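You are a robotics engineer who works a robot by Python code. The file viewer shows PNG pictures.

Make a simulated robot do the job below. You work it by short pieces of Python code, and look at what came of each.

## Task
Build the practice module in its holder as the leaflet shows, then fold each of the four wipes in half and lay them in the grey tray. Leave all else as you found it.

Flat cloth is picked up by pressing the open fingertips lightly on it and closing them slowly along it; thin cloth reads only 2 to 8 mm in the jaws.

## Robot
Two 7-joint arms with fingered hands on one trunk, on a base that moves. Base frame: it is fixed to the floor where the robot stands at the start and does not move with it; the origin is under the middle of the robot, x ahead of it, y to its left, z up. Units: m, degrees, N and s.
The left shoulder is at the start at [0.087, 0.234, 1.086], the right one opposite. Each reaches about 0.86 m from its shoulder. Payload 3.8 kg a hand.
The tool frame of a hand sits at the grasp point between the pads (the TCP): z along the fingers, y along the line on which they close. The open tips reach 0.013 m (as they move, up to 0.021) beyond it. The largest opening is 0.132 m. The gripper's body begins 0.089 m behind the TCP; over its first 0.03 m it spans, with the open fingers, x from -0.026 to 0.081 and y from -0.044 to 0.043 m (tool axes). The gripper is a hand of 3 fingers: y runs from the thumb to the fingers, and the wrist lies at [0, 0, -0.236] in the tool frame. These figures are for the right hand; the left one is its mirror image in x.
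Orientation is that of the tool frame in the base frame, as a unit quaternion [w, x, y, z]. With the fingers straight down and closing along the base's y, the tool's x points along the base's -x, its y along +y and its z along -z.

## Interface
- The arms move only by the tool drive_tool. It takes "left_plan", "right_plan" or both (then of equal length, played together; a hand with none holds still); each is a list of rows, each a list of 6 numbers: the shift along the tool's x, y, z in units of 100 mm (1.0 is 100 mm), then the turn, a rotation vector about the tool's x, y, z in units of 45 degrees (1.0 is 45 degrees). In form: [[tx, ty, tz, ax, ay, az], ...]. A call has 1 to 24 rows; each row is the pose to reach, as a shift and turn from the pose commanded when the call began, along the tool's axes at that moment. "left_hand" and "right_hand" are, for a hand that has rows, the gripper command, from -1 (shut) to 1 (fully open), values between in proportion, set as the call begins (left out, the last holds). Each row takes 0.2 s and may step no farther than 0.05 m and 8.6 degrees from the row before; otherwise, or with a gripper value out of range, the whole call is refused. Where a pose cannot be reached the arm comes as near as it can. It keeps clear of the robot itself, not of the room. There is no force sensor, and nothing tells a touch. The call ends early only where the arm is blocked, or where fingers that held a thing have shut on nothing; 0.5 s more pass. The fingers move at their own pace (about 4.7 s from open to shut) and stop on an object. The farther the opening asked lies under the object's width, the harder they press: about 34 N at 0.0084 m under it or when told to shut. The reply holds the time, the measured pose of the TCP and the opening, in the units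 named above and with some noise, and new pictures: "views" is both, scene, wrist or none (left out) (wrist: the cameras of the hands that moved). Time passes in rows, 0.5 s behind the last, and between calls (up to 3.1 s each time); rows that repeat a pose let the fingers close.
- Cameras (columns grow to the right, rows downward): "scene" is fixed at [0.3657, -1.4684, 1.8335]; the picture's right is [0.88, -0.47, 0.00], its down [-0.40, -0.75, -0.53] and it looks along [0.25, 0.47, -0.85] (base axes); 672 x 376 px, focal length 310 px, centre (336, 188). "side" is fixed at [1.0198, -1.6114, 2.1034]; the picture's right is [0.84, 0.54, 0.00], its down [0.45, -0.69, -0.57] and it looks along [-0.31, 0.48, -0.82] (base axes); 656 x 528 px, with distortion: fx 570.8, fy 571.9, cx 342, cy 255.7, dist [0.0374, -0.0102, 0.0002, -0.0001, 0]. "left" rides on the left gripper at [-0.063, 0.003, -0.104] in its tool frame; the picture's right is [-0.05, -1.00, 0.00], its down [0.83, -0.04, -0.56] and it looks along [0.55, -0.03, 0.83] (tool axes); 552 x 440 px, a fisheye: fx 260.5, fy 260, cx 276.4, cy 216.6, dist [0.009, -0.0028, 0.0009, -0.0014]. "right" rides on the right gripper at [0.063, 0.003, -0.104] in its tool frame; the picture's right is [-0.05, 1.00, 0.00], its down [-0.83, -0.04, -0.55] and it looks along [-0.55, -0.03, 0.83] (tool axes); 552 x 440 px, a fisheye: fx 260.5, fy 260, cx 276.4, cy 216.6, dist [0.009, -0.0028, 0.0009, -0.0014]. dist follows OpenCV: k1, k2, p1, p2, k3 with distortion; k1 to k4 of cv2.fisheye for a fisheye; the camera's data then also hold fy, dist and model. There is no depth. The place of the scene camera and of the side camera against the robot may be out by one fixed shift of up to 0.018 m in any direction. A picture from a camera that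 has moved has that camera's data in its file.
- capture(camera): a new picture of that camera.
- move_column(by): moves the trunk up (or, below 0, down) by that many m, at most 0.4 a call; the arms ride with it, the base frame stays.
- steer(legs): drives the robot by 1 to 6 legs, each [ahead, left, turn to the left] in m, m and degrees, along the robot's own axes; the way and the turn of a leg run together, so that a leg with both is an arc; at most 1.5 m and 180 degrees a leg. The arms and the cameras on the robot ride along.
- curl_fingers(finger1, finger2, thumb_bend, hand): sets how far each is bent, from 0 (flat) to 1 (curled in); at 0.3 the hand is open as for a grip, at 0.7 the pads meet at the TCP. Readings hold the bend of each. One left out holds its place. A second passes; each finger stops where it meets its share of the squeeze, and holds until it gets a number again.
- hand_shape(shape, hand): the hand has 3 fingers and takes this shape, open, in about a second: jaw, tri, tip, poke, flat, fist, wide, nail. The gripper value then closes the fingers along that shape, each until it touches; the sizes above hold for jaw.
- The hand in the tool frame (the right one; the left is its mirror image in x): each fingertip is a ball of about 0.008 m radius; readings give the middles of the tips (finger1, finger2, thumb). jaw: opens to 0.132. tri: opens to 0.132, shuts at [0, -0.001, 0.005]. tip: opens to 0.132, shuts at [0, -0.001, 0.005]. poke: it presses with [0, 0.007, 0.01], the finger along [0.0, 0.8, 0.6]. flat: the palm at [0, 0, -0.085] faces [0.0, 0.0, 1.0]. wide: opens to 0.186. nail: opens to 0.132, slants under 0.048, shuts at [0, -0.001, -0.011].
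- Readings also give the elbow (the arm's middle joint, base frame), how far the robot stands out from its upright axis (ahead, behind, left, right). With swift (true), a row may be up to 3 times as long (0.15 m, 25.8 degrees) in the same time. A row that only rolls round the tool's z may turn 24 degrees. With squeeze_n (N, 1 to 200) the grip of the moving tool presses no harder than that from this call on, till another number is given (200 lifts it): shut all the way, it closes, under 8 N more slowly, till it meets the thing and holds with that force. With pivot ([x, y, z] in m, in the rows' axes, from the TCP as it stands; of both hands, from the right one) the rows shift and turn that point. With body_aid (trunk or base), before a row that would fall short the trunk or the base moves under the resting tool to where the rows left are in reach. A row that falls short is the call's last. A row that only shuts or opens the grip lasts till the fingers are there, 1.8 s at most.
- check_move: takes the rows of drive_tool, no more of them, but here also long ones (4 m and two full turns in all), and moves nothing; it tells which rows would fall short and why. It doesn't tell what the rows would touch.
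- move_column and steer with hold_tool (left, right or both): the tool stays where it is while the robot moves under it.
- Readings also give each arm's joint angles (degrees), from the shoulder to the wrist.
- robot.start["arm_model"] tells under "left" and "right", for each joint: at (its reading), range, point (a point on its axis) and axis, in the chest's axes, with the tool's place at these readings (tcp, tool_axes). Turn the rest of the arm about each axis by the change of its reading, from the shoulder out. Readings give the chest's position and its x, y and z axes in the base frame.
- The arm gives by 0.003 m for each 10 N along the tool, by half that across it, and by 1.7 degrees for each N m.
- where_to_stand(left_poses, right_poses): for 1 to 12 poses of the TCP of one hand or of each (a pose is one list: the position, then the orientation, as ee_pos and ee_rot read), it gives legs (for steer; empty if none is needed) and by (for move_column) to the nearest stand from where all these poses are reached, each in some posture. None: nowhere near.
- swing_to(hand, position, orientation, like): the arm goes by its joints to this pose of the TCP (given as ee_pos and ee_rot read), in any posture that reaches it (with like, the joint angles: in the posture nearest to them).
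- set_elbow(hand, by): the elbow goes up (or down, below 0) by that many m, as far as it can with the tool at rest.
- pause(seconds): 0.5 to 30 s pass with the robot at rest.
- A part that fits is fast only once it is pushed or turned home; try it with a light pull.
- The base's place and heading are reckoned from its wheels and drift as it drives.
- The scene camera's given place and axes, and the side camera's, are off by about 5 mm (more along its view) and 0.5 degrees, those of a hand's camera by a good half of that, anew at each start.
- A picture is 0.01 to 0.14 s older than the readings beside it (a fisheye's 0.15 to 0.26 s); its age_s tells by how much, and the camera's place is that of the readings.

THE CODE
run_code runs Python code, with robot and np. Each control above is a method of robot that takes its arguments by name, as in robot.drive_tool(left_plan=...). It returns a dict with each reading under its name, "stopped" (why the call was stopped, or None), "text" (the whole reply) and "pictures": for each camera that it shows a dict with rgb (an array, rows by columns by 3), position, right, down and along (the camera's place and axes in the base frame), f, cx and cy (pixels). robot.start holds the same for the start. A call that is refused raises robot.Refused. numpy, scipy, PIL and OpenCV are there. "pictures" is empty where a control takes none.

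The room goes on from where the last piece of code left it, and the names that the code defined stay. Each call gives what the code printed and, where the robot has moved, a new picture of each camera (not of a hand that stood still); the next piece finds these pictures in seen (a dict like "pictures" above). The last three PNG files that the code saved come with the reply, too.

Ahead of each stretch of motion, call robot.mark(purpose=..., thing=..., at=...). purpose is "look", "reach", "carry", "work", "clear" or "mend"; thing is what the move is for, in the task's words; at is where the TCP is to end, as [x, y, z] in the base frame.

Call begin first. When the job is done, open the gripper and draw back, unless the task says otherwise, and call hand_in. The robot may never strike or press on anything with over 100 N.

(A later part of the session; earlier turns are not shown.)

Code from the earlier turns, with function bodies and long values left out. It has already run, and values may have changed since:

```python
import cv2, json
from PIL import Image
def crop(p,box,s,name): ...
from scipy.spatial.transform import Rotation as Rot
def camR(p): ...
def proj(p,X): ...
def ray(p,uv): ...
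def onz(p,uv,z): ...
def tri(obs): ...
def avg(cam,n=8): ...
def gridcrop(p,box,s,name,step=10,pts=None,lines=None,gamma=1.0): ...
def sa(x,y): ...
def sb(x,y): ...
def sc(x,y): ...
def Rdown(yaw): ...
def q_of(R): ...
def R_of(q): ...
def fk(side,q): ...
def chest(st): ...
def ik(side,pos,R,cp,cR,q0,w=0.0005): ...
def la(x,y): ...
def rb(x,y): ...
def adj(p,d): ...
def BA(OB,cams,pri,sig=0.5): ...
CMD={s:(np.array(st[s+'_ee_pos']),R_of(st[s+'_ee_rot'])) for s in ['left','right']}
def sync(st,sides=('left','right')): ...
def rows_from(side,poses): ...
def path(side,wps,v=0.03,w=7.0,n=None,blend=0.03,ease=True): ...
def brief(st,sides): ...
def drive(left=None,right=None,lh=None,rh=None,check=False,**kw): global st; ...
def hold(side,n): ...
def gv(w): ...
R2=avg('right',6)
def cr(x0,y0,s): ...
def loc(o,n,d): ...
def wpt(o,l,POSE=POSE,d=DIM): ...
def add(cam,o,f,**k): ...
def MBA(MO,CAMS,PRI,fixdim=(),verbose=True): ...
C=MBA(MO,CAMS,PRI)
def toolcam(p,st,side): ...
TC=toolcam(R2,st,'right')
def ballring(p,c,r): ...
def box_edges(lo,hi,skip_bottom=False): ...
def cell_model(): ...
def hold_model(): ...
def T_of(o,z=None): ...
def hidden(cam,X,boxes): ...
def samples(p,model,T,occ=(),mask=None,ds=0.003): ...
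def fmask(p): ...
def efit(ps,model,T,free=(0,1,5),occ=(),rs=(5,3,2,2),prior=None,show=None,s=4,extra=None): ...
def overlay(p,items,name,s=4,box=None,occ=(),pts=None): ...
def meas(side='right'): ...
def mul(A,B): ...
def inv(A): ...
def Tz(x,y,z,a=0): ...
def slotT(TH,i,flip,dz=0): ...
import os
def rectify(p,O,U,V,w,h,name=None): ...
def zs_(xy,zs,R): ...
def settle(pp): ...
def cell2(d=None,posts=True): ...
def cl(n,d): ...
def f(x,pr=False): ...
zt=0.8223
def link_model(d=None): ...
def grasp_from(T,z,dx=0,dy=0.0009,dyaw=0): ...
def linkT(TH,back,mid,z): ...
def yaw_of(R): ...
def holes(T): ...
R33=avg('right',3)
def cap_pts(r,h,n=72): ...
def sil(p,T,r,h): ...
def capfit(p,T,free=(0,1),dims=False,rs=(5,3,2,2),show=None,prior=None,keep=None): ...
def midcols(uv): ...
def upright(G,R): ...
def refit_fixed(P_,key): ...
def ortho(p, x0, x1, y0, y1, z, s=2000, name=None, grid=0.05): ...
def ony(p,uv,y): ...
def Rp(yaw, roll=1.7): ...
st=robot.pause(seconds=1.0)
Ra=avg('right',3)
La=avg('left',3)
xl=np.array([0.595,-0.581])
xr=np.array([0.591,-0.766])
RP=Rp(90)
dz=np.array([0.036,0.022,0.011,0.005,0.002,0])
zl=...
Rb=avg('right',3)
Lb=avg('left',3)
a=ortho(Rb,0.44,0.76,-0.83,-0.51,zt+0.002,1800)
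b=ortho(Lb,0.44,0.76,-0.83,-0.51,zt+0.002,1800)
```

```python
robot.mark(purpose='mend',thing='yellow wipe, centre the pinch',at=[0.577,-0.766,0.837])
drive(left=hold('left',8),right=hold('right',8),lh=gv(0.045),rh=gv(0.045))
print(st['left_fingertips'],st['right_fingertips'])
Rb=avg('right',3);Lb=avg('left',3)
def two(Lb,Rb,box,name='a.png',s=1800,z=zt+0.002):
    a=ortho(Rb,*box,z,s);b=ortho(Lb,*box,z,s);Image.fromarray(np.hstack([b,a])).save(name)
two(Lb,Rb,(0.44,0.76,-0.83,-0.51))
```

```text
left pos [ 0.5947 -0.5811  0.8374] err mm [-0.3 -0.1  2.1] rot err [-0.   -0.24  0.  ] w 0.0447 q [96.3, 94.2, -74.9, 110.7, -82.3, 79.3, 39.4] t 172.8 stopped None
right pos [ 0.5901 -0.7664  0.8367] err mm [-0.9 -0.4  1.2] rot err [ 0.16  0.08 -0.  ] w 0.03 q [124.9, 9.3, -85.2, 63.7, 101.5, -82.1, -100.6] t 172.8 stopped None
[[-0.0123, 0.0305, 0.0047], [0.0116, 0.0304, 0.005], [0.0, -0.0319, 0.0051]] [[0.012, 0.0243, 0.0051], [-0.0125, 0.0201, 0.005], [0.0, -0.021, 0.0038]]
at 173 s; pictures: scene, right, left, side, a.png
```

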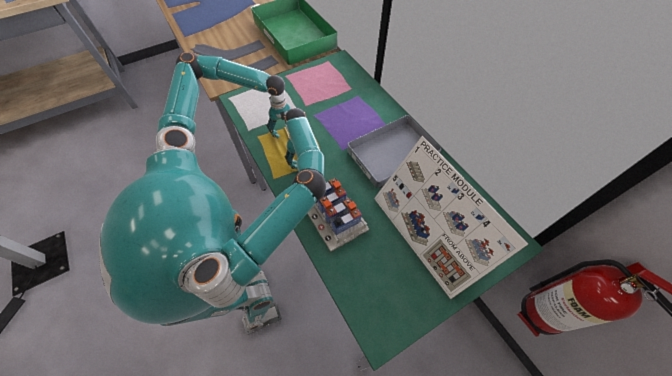

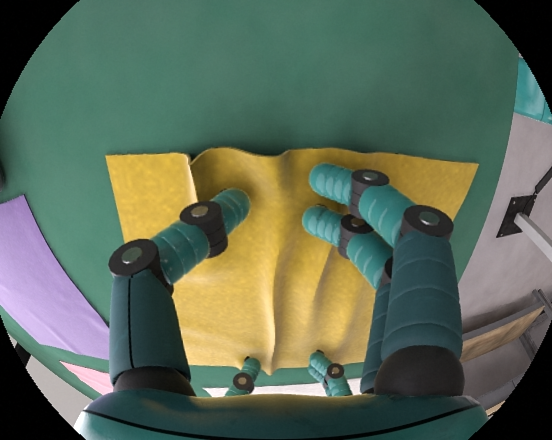

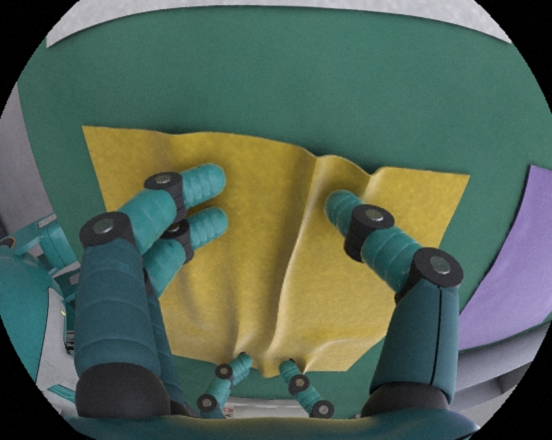

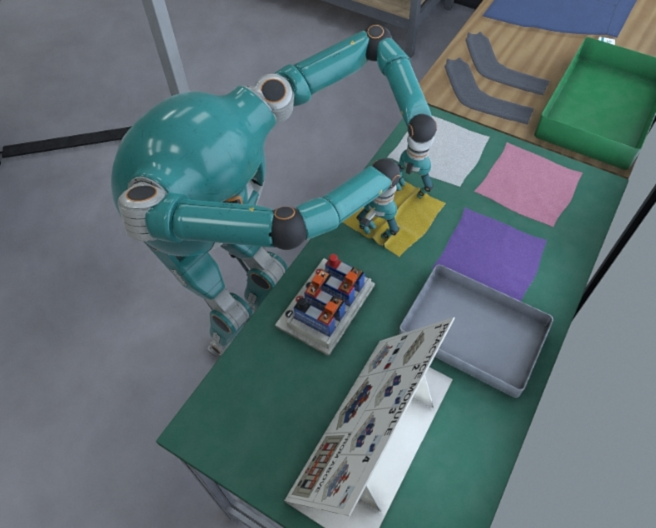

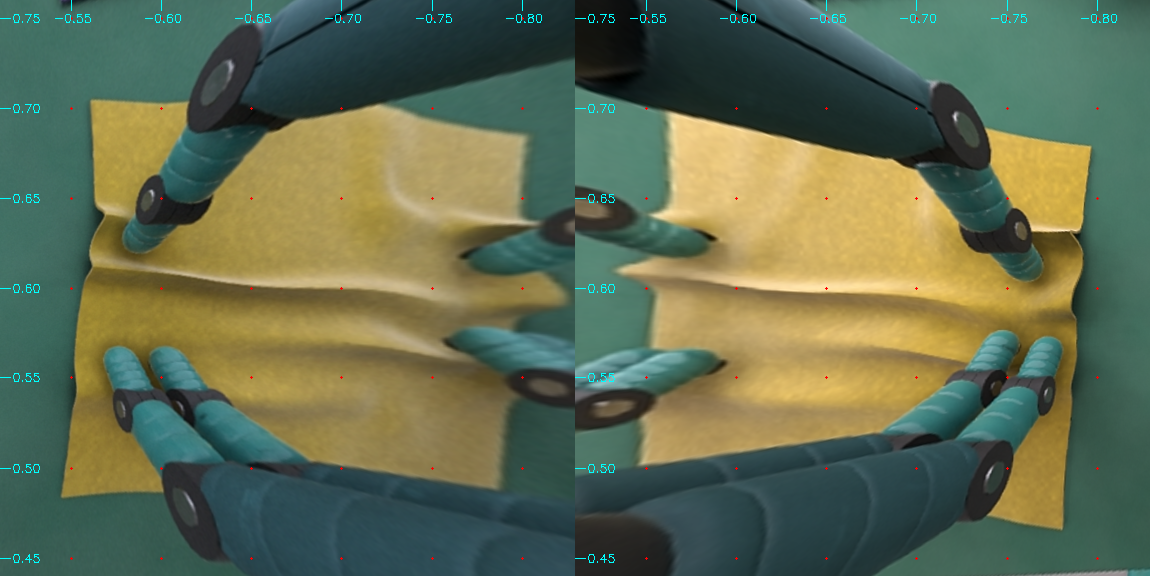

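```python
def otex(p,box,z,s=3000):
    x0,x1,y0,y1=box;o=rectify(p,[x1,y1,z],[0,y0-y1,0],[x0-x1,0,0],int((y1-y0)*s),int((x1-x0)*s)).astype(np.float32)
    g=np.log(o.sum(2)+10);b=cv2.GaussianBlur(g,(0,0),1.3)-cv2.GaussianBlur(g,(0,0),5)
    return np.clip(b,-0.03,0.03)
def track(ref,cur,box,pts,z=zt+0.002,s=3000,hw=20,rx=0.04,ry=0.012):
    A=otex(ref,box,z,s);B=otex(cur,box,z,s);x0,x1,y0,y1=box;out=[]
    for x,y in pts:
        r=int(round((x1-x)*s));c=int(round((y1-y)*s));t=B[r-hw:r+hw,c-hw:c+hw]
        a=int(rx*s);b=int(ry*s);r0=max(r-hw-a,0);c0=max(c-hw-b,0)
        m=cv2.matchTemplate(A[r0:r+hw+a,c0:c+hw+b],t,cv2.TM_CCOEFF_NORMED);_,v,_,l=cv2.minMaxLoc(m)
        out.append((x,y,x1-(r0+l[1]+hw)/s,y1-(c0+l[0]+hw)/s,v))
    return np.array(out)
box=(0.44,0.76,-0.83,-0.51)
for ref,cur,ys in [(La,Lb,(-0.563,-0.572,-0.62)),(Ra,Rb,(-0.778,-0.725))]:
    for y in ys:
        o=track(ref,cur,box,[(x,y) for x in np.arange(0.50,0.69,0.012)])
        print(y,[(round(r[0],3),round((r[0]-r[2])*1000),round(r[4],2)) for r in o.tolist() if r[4]>0.5])
gridcrop(Lb,(70,110,490,290),2.6,'a.png',20);gridcrop(Rb,(90,120,490,290),2.7,'b.png',20)
```

```text
-0.563 [(0.5, 13, 0.76), (0.512, 13, 0.74), (0.524, 12, 0.58), (0.572, 9, 0.77), (0.584, 9, 0.73), (0.596, 8, 0.75), (0.62, 33, 0.75), (0.656, -12, 0.93), (0.668, -14, 0.92), (0.68, 9, 0.9)]
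-0.572 [(0.5, 12, 0.75), (0.512, 12, 0.69), (0.524, 20, 0.52), (0.584, 7, 0.6), (0.596, 7, 0.63), (0.632, 30, 0.55), (0.656, -13, 0.71), (0.668, -13, 0.87), (0.68, -14, 0.84)]
-0.62 [(0.5, 26, 0.63), (0.512, -20, 0.67), (0.524, -13, 0.63), (0.536, 24, 0.6), (0.548, 4, 0.67), (0.572, 2, 0.6), (0.584, 2, 0.7), (0.596, -32, 0.58), (0.608, -40, 0.55), (0.632, 7, 0.77), (0.644, 9, 0.51), (0.656, 19, 0.67), (0.668, 32, 0.62)]
-0.778 [(0.5, -3, 0.94), (0.512, -3, 0.85), (0.524, -3, 0.79), (0.536, -5, 0.63), (0.548, -31, 0.54), (0.644, -28, 0.54), (0.656, -29, 0.81), (0.668, -29, 0.82), (0.68, -28, 0.85)]
-0.725 [(0.5, 28, 0.63), (0.524, 39, 0.66), (0.536, 31, 0.72), (0.548, 26, 0.62), (0.56, -5, 0.54), (0.596, 33, 0.6), (0.608, -19, 0.56), (0.62, -18, 0.71), (0.632, 7, 0.53), (0.644, -4, 0.64), (0.668, 20, 0.56), (0.68, 23, 0.71)]
at 173 s; pictures: a.png, b.png
```

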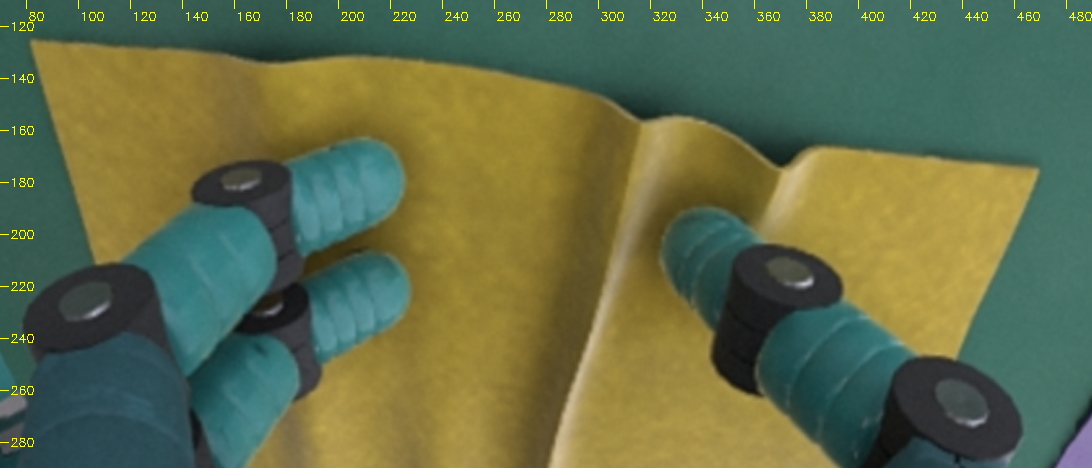

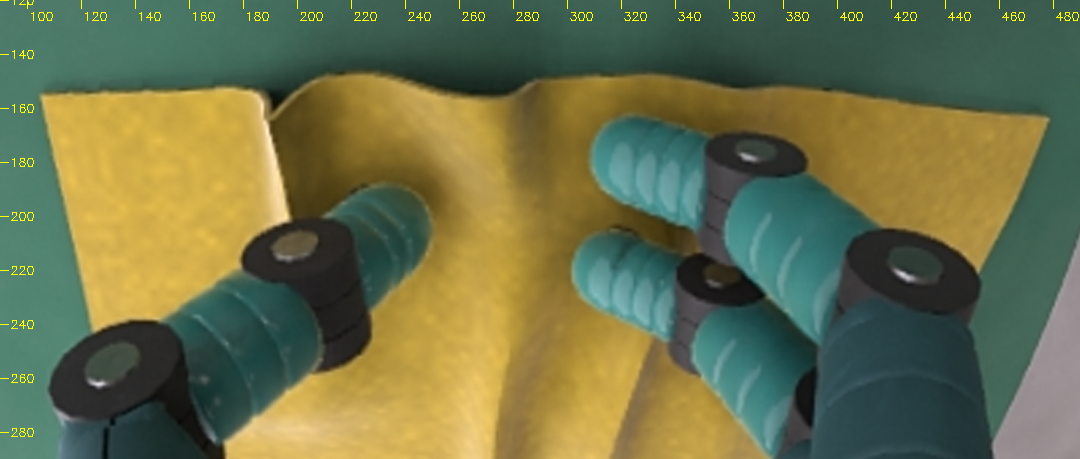

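```python
RP=Rp(90,1.0)
nl=np.array([0.591,-0.586]);nr=np.array([0.572,-0.760])
def hop(x0,x1,z,R): return [(np.r_[x0,z+0.008],R),(np.r_[x0,z+0.016],R),(np.r_[(x0+x1)/2,z+0.019],R),(np.r_[x1,z+0.017],R),(np.r_[x1,z+0.01],R),(np.r_[x1,z+0.004],R),(np.r_[x1,z+0.001],R),(np.r_[x1,z],R)]
drive(left=hop(xl,nl,0.8355,RP),right=hop(xr,nr,0.8353,RP),lh=gv(0.036),rh=gv(0.036))
print(st['left_fingertips'],st['right_fingertips'])
Rc=avg('right',3);Lc=avg('left',3)
xl,xr=nl,nr
drive(left=hold('left',6),right=hold('right',6),lh=-1,rh=-1)
print(st['left_fingertips'],st['right_fingertips'])
Rd=avg('right',3);Ld=avg('left',3)
two(Lc,Rc,box,'a.png',1500);two(Ld,Rd,box,'b.png',1500)
```

```text
left pos [ 0.5906 -0.5865  0.8365] err mm [-0.4 -0.5  1. ] rot err [-0.24 -0.11  0.  ] w 0.0359 q [95.6, 94.7, -74.3, 112.6, -82.9, 78.5, 40.8] t 174.8 stopped None
right pos [ 0.5723 -0.76    0.8369] err mm [0.3 0.  1.6] rot err [0.   0.13 0.  ] w 0.0363 q [125.8, 9.0, -85.7, 67.3, 101.1, -81.3, -96.5] t 174.8 stopped None
[[-0.0121, 0.0259, 0.0042], [0.0124, 0.0262, 0.0055], [-0.0002, -0.027, 0.0036]] [[0.0121, 0.0263, 0.0051], [-0.0117, 0.0265, 0.0051], [0.0002, -0.0264, 0.0037]]
left pos [ 0.5901 -0.587   0.8373] err mm [-0.9 -1.   1.8] rot err [-0.33 -0.03 -0.16] w 0.0 q [95.7, 94.7, -74.2, 112.6, -82.6, 78.6, 40.7] t 178.2 stopped None
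right pos [ 0.5714 -0.7592  0.8364] err mm [-0.6  0.8  1.1] rot err [ 0.08 -0.11  0.16] w 0.0 q [125.8, 9.0, -85.7, 67.6, 101.0, -81.0, -96.3] t 178.2 stopped None
[[-0.0118, 0.0065, 0.0055], [0.0111, 0.004, 0.0045], [0.0001, -0.0055, 0.0041]] [[0.0125, -0.007, -0.0003], [-0.0119, -0.0044, 0.0029], [0.0004, -0.004, -0.0011]]
at 178 s; pictures: scene, right, left, side, a.png, b.png
```

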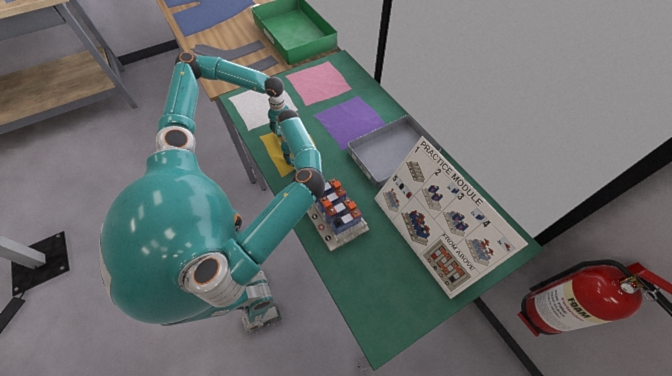

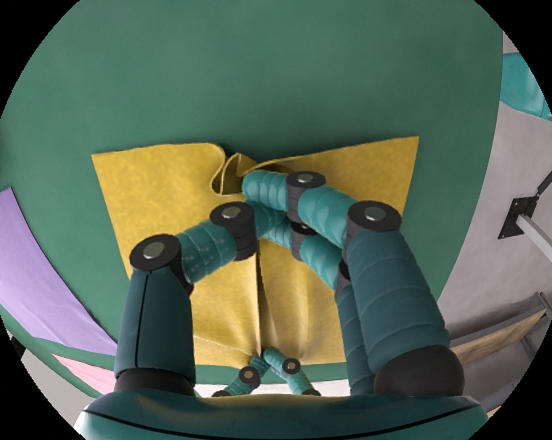

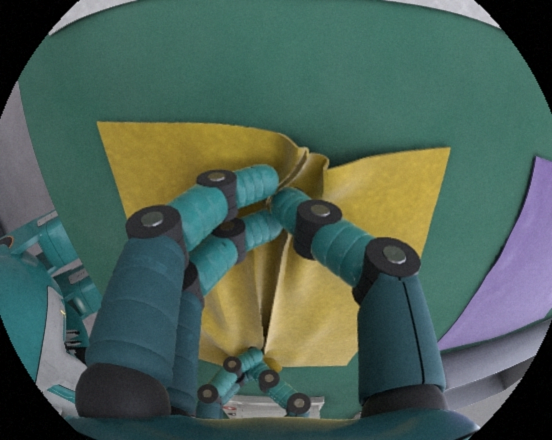

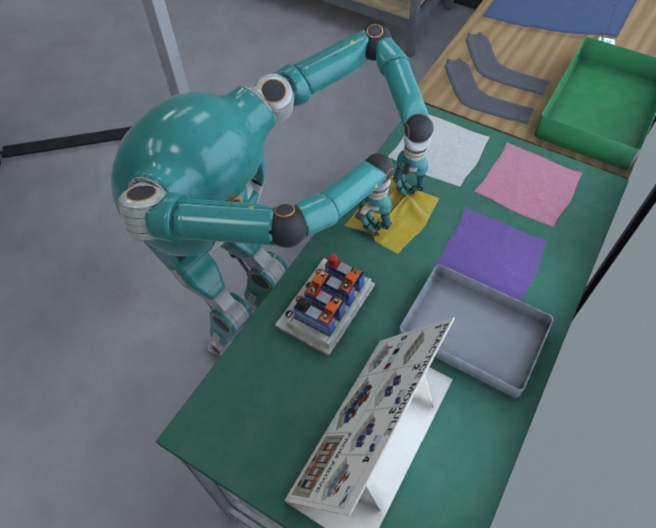

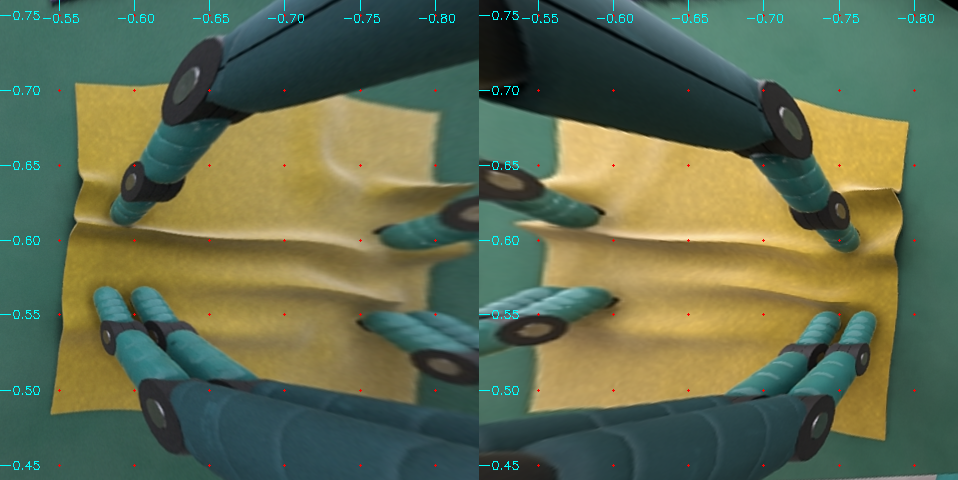

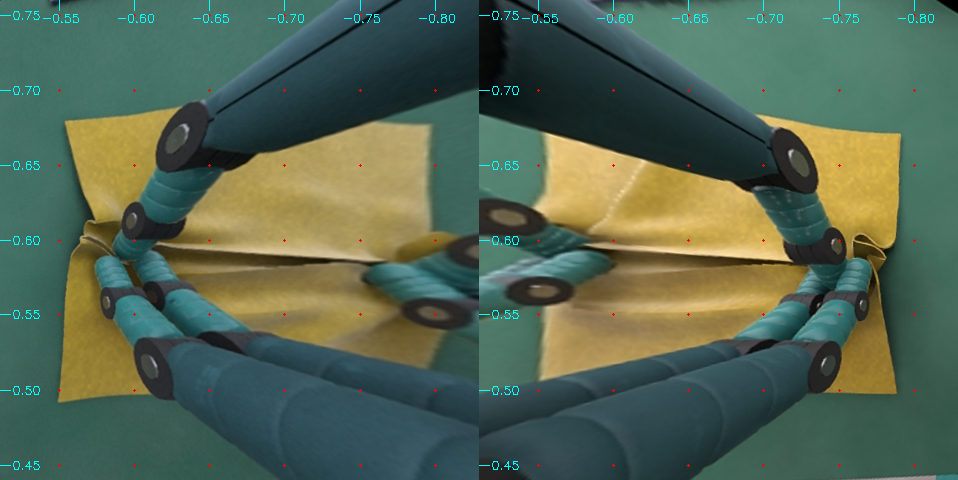

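```python
robot.mark(purpose='work',thing='yellow wipe, fold in half',at=[0.572,-0.76,1.0])
dz=np.array([0.004,0.012,0.024,0.038,0.05,0.055])
drive(left=zs_(xl,0.8355+dz,RP),right=zs_(xr,0.8353+dz,RP))
print(st['left_fingertips'],st['right_fingertips'])
Rd=avg('right',2);Ld=avg('left',2)
two(Ld,Rd,box,'b.png',1500)
```

```text
left pos [ 0.5908 -0.5871  0.8905] err mm [-0.2 -1.1 -0. ] rot err [-0.41  0.05  0.  ] w 0.0 q [103.1, 96.6, -73.8, 111.9, -77.8, 85.1, 39.8] t 179.7 stopped None
right pos [ 0.5718 -0.7597  0.8905] err mm [-0.2  0.3  0.2] rot err [ 0.08  0.05 -0.  ] w 0.0 q [130.0, 10.7, -81.8, 67.4, 103.7, -86.0, -96.7] t 179.7 stopped None
[[-0.0118, 0.0065, 0.0055], [0.0123, 0.0024, 0.0052], [0.0001, -0.0055, 0.0041]] [[0.0125, -0.007, -0.0003], [-0.0119, -0.0029, 0.003], [0.0004, -0.004, -0.0011]]
at 180 s; pictures: scene, right, left, side, b.png
```

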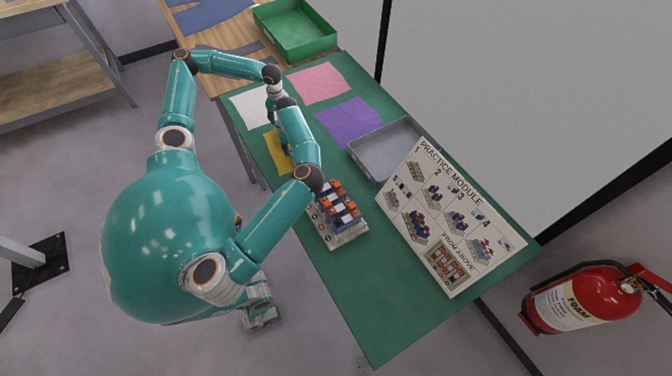

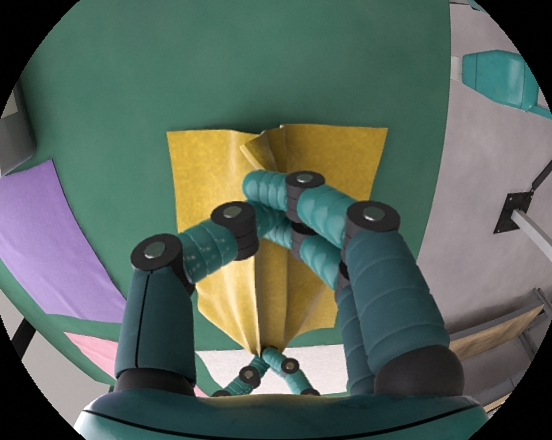

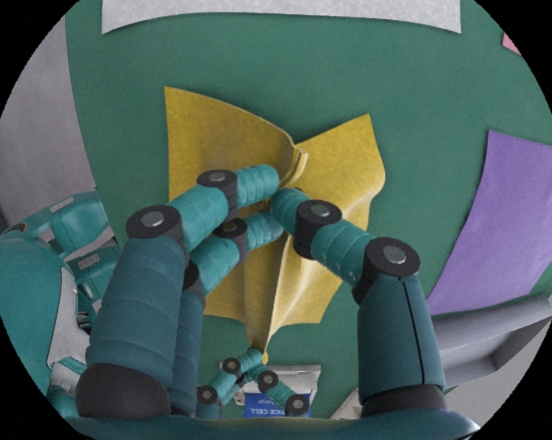

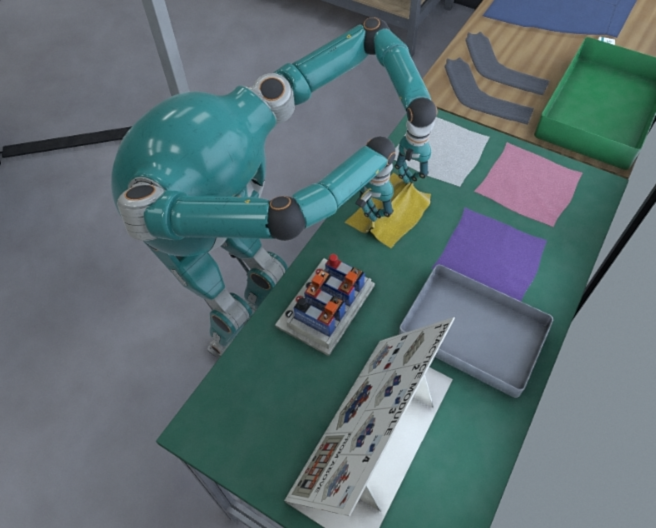

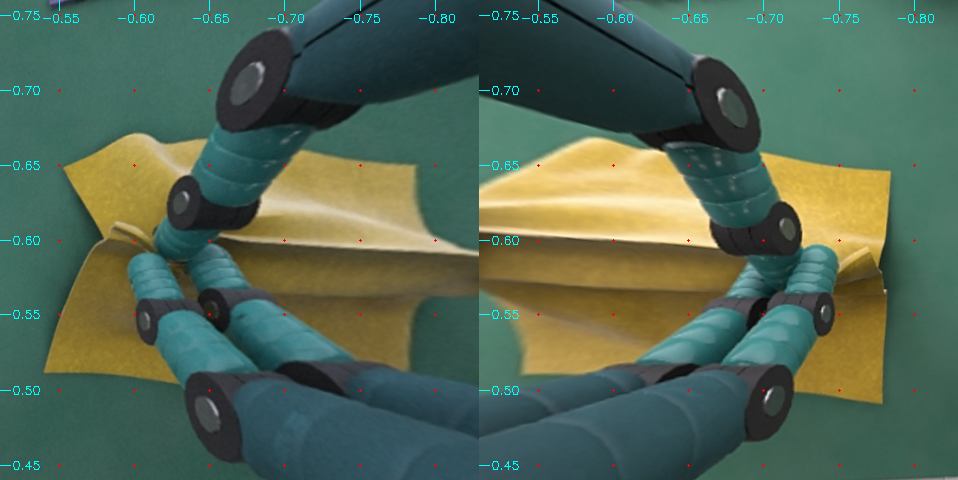

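```python
xl=xl+[0,-0.002];xr=xr+[0,0.001]
pl=path('left',[(np.r_[xl,1.01],RP)],v=0.02);pr=path('right',[(np.r_[xr,1.01],RP)],n=len(pl))
drive(left=pl,right=pr)
st=robot.pause(seconds=0.7)
Rd=avg('right',2);Ld=avg('left',2);Dd=avg('side',3);Sd=avg('scene',3)
gridcrop(Dd,(340,110,470,270),6,'a.png',20);gridcrop(Sd,(250,90,340,190),8,'b.png',10)
```

```text
left pos [ 0.591  -0.5883  1.0109] err mm [ 0.  -0.3  0.9] rot err [-0.08 -0.11  0.  ] w 0.0 q [113.9, 95.4, -65.6, 104.9, -70.6, 103.4, 39.8] t 185.4 stopped None
right pos [ 0.5723 -0.7589  1.0102] err mm [0.3 0.1 0.2] rot err [ 0.   -0.03  0.16] w 0.0 q [140.5, 11.3, -76.0, 58.4, 110.8, -96.8, -101.3] t 185.4 stopped None
at 187 s; pictures: scene, right, left, side, a.png, b.png
```

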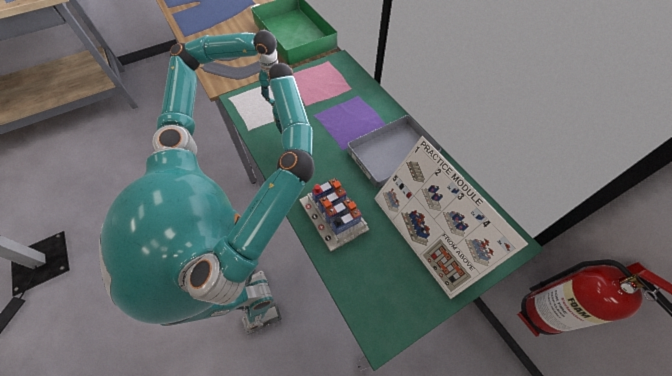

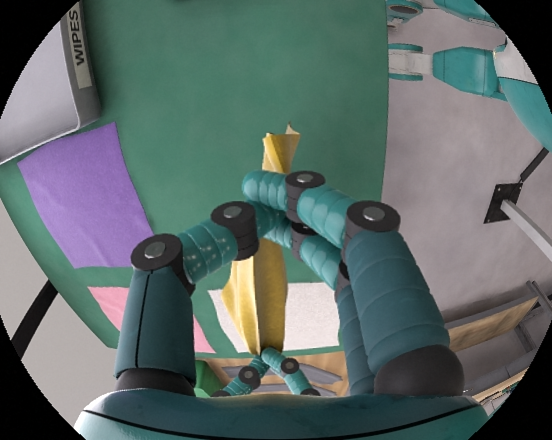

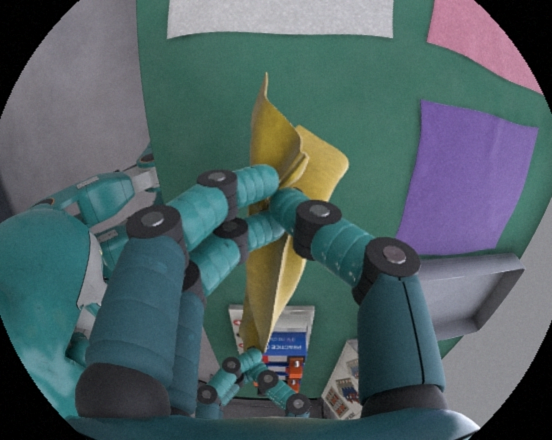

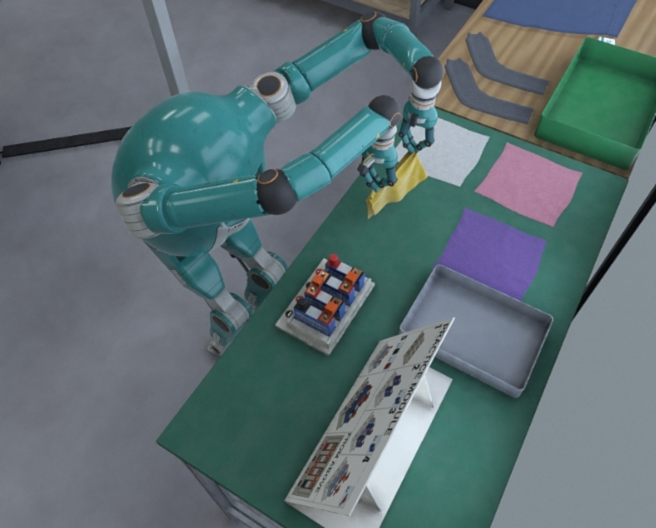

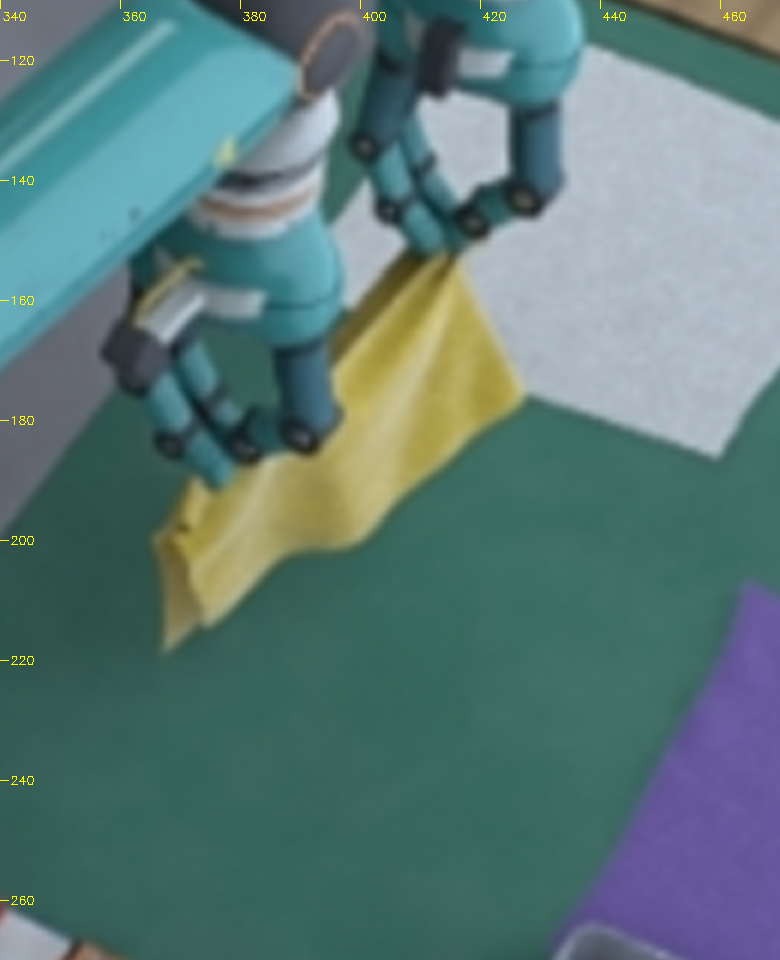

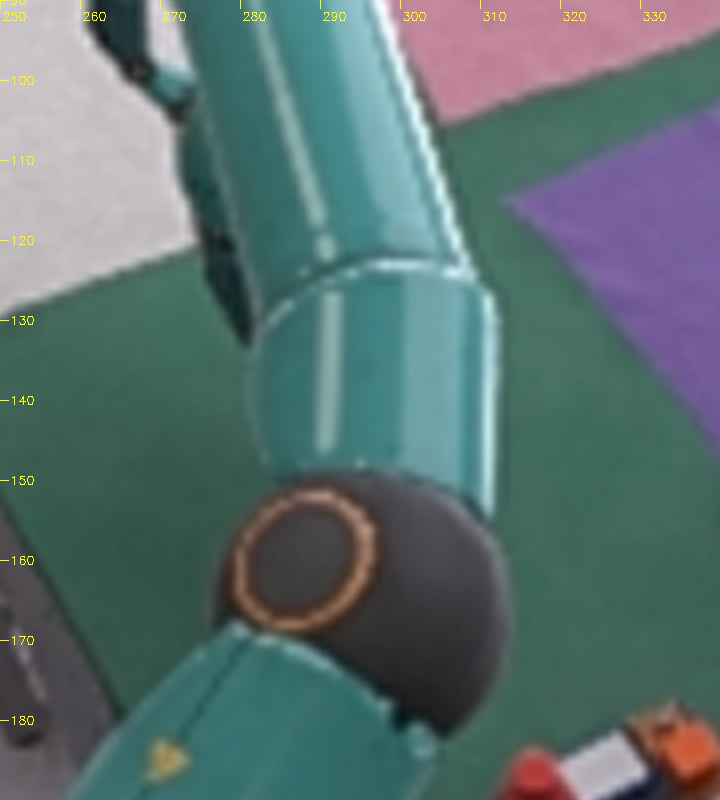

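```python
gridcrop(Rd,(215,105,335,225),5,'a.png',10);gridcrop(Ld,(235,60,365,200),4.3,'b.png',10)
Image.fromarray(np.hstack([np.array(Image.open('a.png'))[:600],np.array(Image.open('b.png'))[:600]])).save('a.png');os.remove('b.png')
print('near right',tri([(C['D'],(367.2,219.2)),(Rd,(290,122))]))
print('far right',tri([(C['D'],(374.2,214.5)),(Rd,(268,131))]))
print('bulge',tri([(C['D'],(427.5,175.5)),(Ld,(348,165))]))
def chest_at(bx,by,h):
    Rz=Rot.from_euler('z',h,degrees=True).as_matrix();c0,R0_=chest(robot.start)
    return np.array([bx,by,0])+Rz@c0,Rz@R0_
def Rt(yaw,pitch=0,lean=0):
    # pitch: fingers point toward +x of the yaw-0 frame ; lean: wrist leans to +y
    return Rot.from_euler('z',yaw,degrees=True)*Rot.from_euler('y',-pitch,degrees=True)*Rot.from_euler('x',-lean,degrees=True)*Rdown(0)
print(Rt(0,20,10).apply([0,0,1]))
for stand in [(0.265,-0.93,-12),(0.265,-0.90,-10),(0.265,-0.88,-6)]:
    c,R_=chest_at(*stand);print(stand)
    for side,pos,R in [('left',(1.015,-0.81,0.97),Rt(3,20)),('left',(1.02,-0.935,0.85),Rt(3,15,8)),('right',(0.84,-0.82,0.97),Rt(3,15,-10)),('right',(0.845,-0.945,0.85),Rt(3,5,0))]:
        q0=np.array([120,30,-80,60,-90 if side=='left' else 100,80 if side=='left' else -80,0.])
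        q,e,ea=ik(side,pos,R,c,R_,q0);print(' ',side,q.round(0),round(e,4),(c+R_@fk(side,q)[2][3]).round(2))
```

```text
near right (array([ 0.5558, -0.7636,  0.8615]), [array([-0.1, -0. ]), array([-0.3,  0.3])])
far right (array([ 0.5769, -0.7648,  0.8979]), [array([-0.2,  0. ]), array([-0.5,  0.5])])
bulge (array([ 0.6429, -0.596 ,  0.936 ]), [array([ 0.1, -0. ]), array([-0.4,  0.1])])
[ 0.3368 -0.1736 -0.9254]
(0.265, -0.93, -12)
  left [124.  61. -86.  66. -90.  79. -42.] 0.0 [ 0.7  -0.63  1.17]
  left [113.  42. -82.  49. -89.  70. -43.] 0.0 [ 0.72 -0.72  1.09]
  right [133.  10. -74.  53.  94. -80. -34.] 0.0 [ 0.61 -1.11  1.16]
  right [123.  18. -85.  58.  96. -81. -39.] 0.0 [ 0.62 -1.17  1.11]
(0.265, -0.9, -10)
  left [125.  53. -86.  60. -89.  80. -42.] 0.0 [ 0.7  -0.63  1.17]
  left [115.  31. -82.  37. -88.  71. -47.] 0.0 [ 0.71 -0.74  1.09]
  right [131.  19. -75.  63.  94. -79. -30.] 0.0 [ 0.62 -1.12  1.16]
  right [122.  26. -86.  66.  96. -80. -37.] 0.0 [ 0.63 -1.17  1.12]
(0.265, -0.88, -6)
  left [126.  42. -86.  49. -89.  80. -46.] 0.0 [ 0.69 -0.64  1.16]
  left [119.  13. -89.  11. -77.  69. -59.] 0.0016 [ 0.67 -0.78  1.08]
  right [129.  29. -76.  73.  94. -79. -26.] 0.0 [ 0.64 -1.13  1.17]
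  right [120.  36. -86.  75.  96. -79. -34.] 0.0 [ 0.64 -1.18  1.12]
at 187 s; pictures: a.png
```

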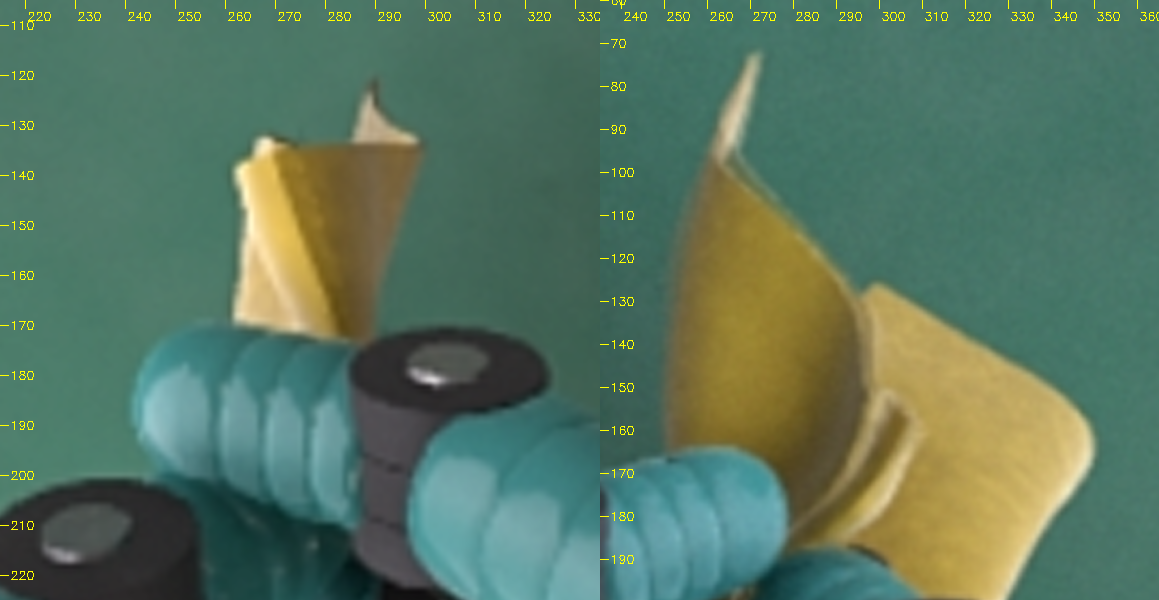

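```python
TD_=dict(a=0.155,b=0.107,h=0.048,w=0.003)
def tray_model(d=None):
    d=d or TD_;up=[np.array([0,0,1.])];E=[];m=0.018
    a,b,h=d['a'],d['b'],d['h']
    for s in(-1,1):
        E.append((np.array([s*a,-b+m,h]),np.array([s*a,b-m,h]),up));E.append((np.array([-a+m,s*b,h]),np.array([a-m,s*b,h]),up))
    return E,[]
TT=Tz(0.9455,-0.8935,zt,3.3)
gridcrop(R2,(280,250,420,380),6,'a.png',20);gridcrop(R33,(0,115,160,330),4.5,'b.png',20)
for p,n in ((R2,'a.png'),(R33,'b.png')):
    print(p['position'])
def rim(T,d=TD_): return [T[1].apply([[sx*d['a'],sy*d['b'],d['h']] for sx,sy in [(-1,-1),(1,-1),(1,1),(-1,1),(-1,-1)]])+T[0]]
gridcrop(R2,(280,250,420,380),6,'a.png',20,lines=rim(TT));gridcrop(R33,(0,115,160,330),4.5,'b.png',20,lines=rim(TT))
gridcrop(Ld,(390,230,552,350),5,'c.png',20,lines=rim(TT))
def onx(p,uv,x):
    d=ray(p,uv);o=np.array(p['position']);return o+d*(x-o[0])/d[0]
print('knuckles',onx(TC,(232,213),0.0095),onx(TC,(156,249),0.012),onx(TC,(305,180),0.021),onx(TC,(374,214),0.023))
```

```text
[ 0.4976 -1.0409  1.1295]
[ 0.644  -1.0419  1.0529]
knuckles [ 0.0095 -0.0174 -0.0202] [ 0.012  -0.0398 -0.0441] [ 0.021   0.0111 -0.0178] [ 0.023   0.0284 -0.0452]
at 187 s; pictures: a.png, b.png, c.png
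```

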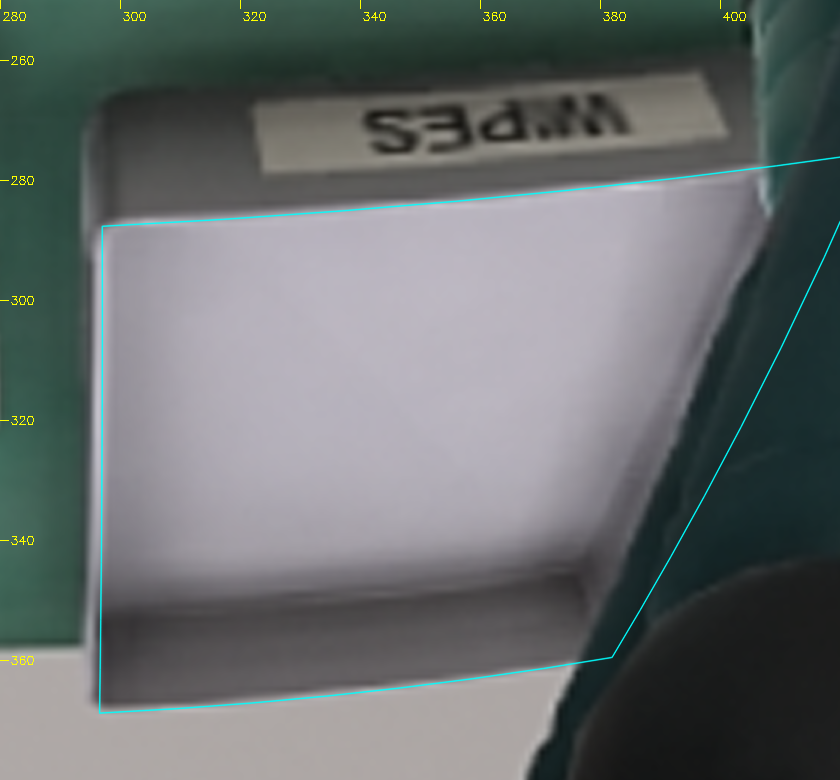

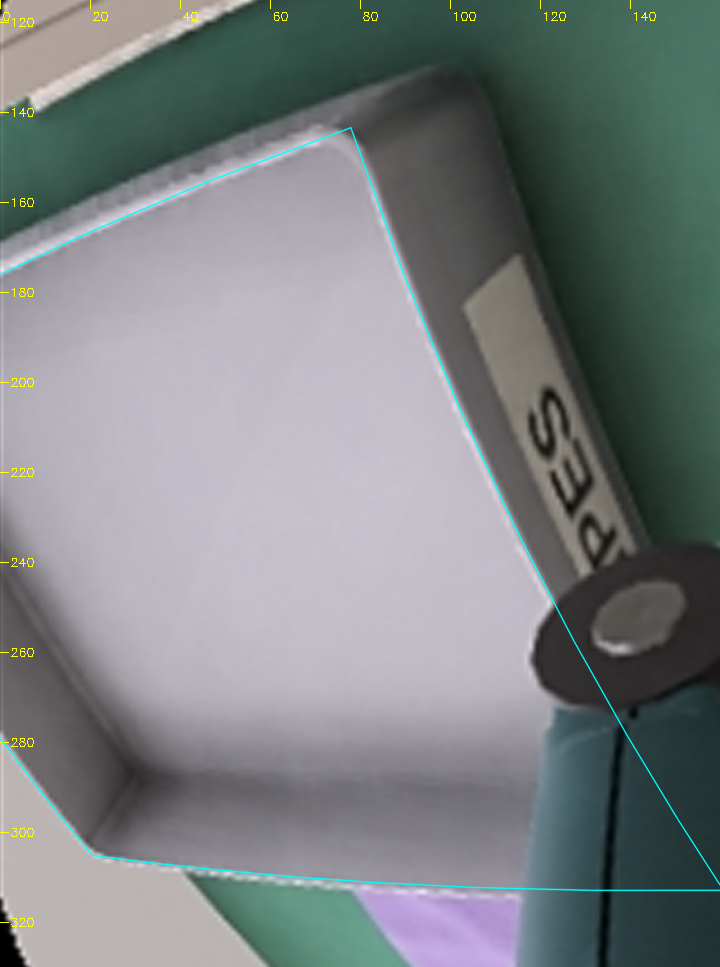

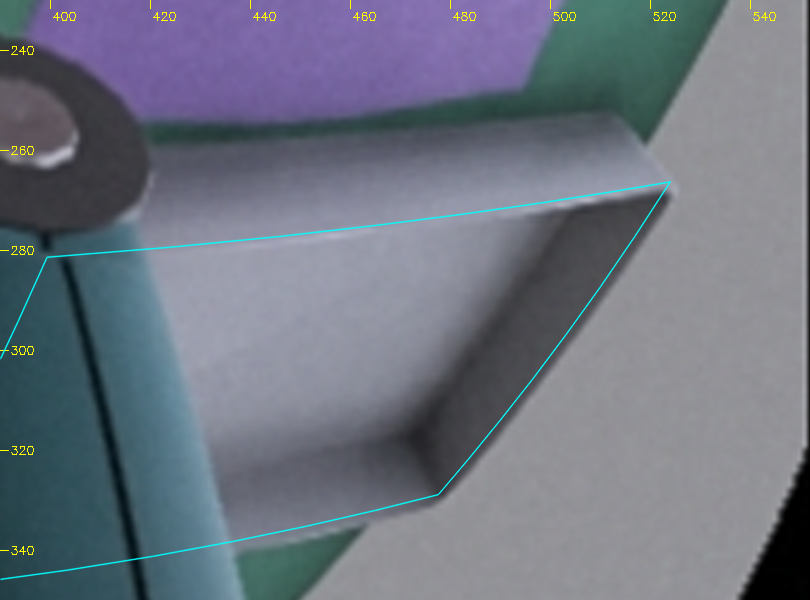

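```python
DR=Tz(0,0,0,0)   # told frame -> table frame
def meas(side='right'): return mul(DR,(np.array(st[side+'_ee_pos']),R_of(st[side+'_ee_rot'])))
def sync(st_,sides=('left','right')):
    for s in sides: CMD[s]=mul(DR,(np.array(st_[s+'_ee_pos']),R_of(st_[s+'_ee_rot'])))
def brief(st_,sides):
    for s in sides:
        p,R=mul(DR,(np.array(st_[s+'_ee_pos']),R_of(st_[s+'_ee_rot'])))
        print(s,p,'err',((p-CMD[s][0])*1000).round(1),np.degrees((R*CMD[s][1].inv()).as_rotvec()).round(1),'w',st_[s+'_gripper_width'],'q',np.round(st_[s+'_joint angles']).astype(int).tolist(),'t',st_['clock'],st_['stopped'] or '')
def movecam(p,T):
    q=dict(p);q['position']=T[0]+T[1].apply(p['position'])
    for k in ['right','down','along']: q[k]=T[1].apply(p[k])
    return q
def shot(cam,n=3):
    p=avg(cam,n)
    if cam in('left','right'): return movecam(p,DR)
    q=dict(C['S' if cam=='scene' else 'D']);q['rgb']=p['rgb'];return q
def base_pose():
    x,y,h=st['robot x, y, heading'];return mul(DR,Tz(x,y,0,h))
def leg_to(x,y,h):
    B=base_pose();h0=B[1].as_euler('ZYX',degrees=True)[0];dh=h-h0
    d=Rot.from_euler('z',-(h0+dh/2),degrees=True).apply(np.array([x,y,0])-B[0]);k=1 if abs(dh)<1e-3 else np.radians(dh/2)/np.sin(np.radians(dh/2))
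    return [float(d[0]*k),float(d[1]*k),float(dh)]
def go(legs):
    global st
    B0=base_pose();st=robot.steer(legs=legs);B1=base_pose();Dl=mul(B1,inv(B0))
    for s in CMD: CMD[s]=mul(Dl,CMD[s])
    print('base',B1[0],B1[1].as_euler('ZYX',degrees=True)[0],'stopped',st['stopped']);brief(st,['left','right'])
def told(p): return list(map(float,mul(inv(DR),(np.array(p,float),Rot.identity()))[0]))
robot.mark(purpose='carry',thing='yellow wipe to the grey tray',at=[0.845,-0.87,0.85])
leg=leg_to(0.26,-0.92,-11);print(leg)
go([leg])
Re=shot('right');Le=shot('left')
gridcrop(Re,(0,0,552,440),1.6,'a.png',40,lines=rim(TT));gridcrop(Le,(0,0,552,440),1.6,'b.png',40,lines=rim(TT))
```

```text
[0.12523697362893643, 0.03249503852043094, -10.9]
base [ 0.2645 -0.9236  0.    ] -11.2 stopped None
left [ 0.7874 -0.6623  1.0083] err [ 5.1  4.  -1.7] [-0.1  0.3  0.2] w 0.0 q [114, 95, -66, 105, -71, 104, 40] t 188.3 
right [ 0.7362 -0.8261  1.0077] err [ 5.4  4.3 -2.3] [0.2 0.4 0.2] w 0.0 q [140, 11, -76, 58, 111, -97, -101] t 188.3
at 189 s; pictures: scene, right, left, side, a.png, b.png
```

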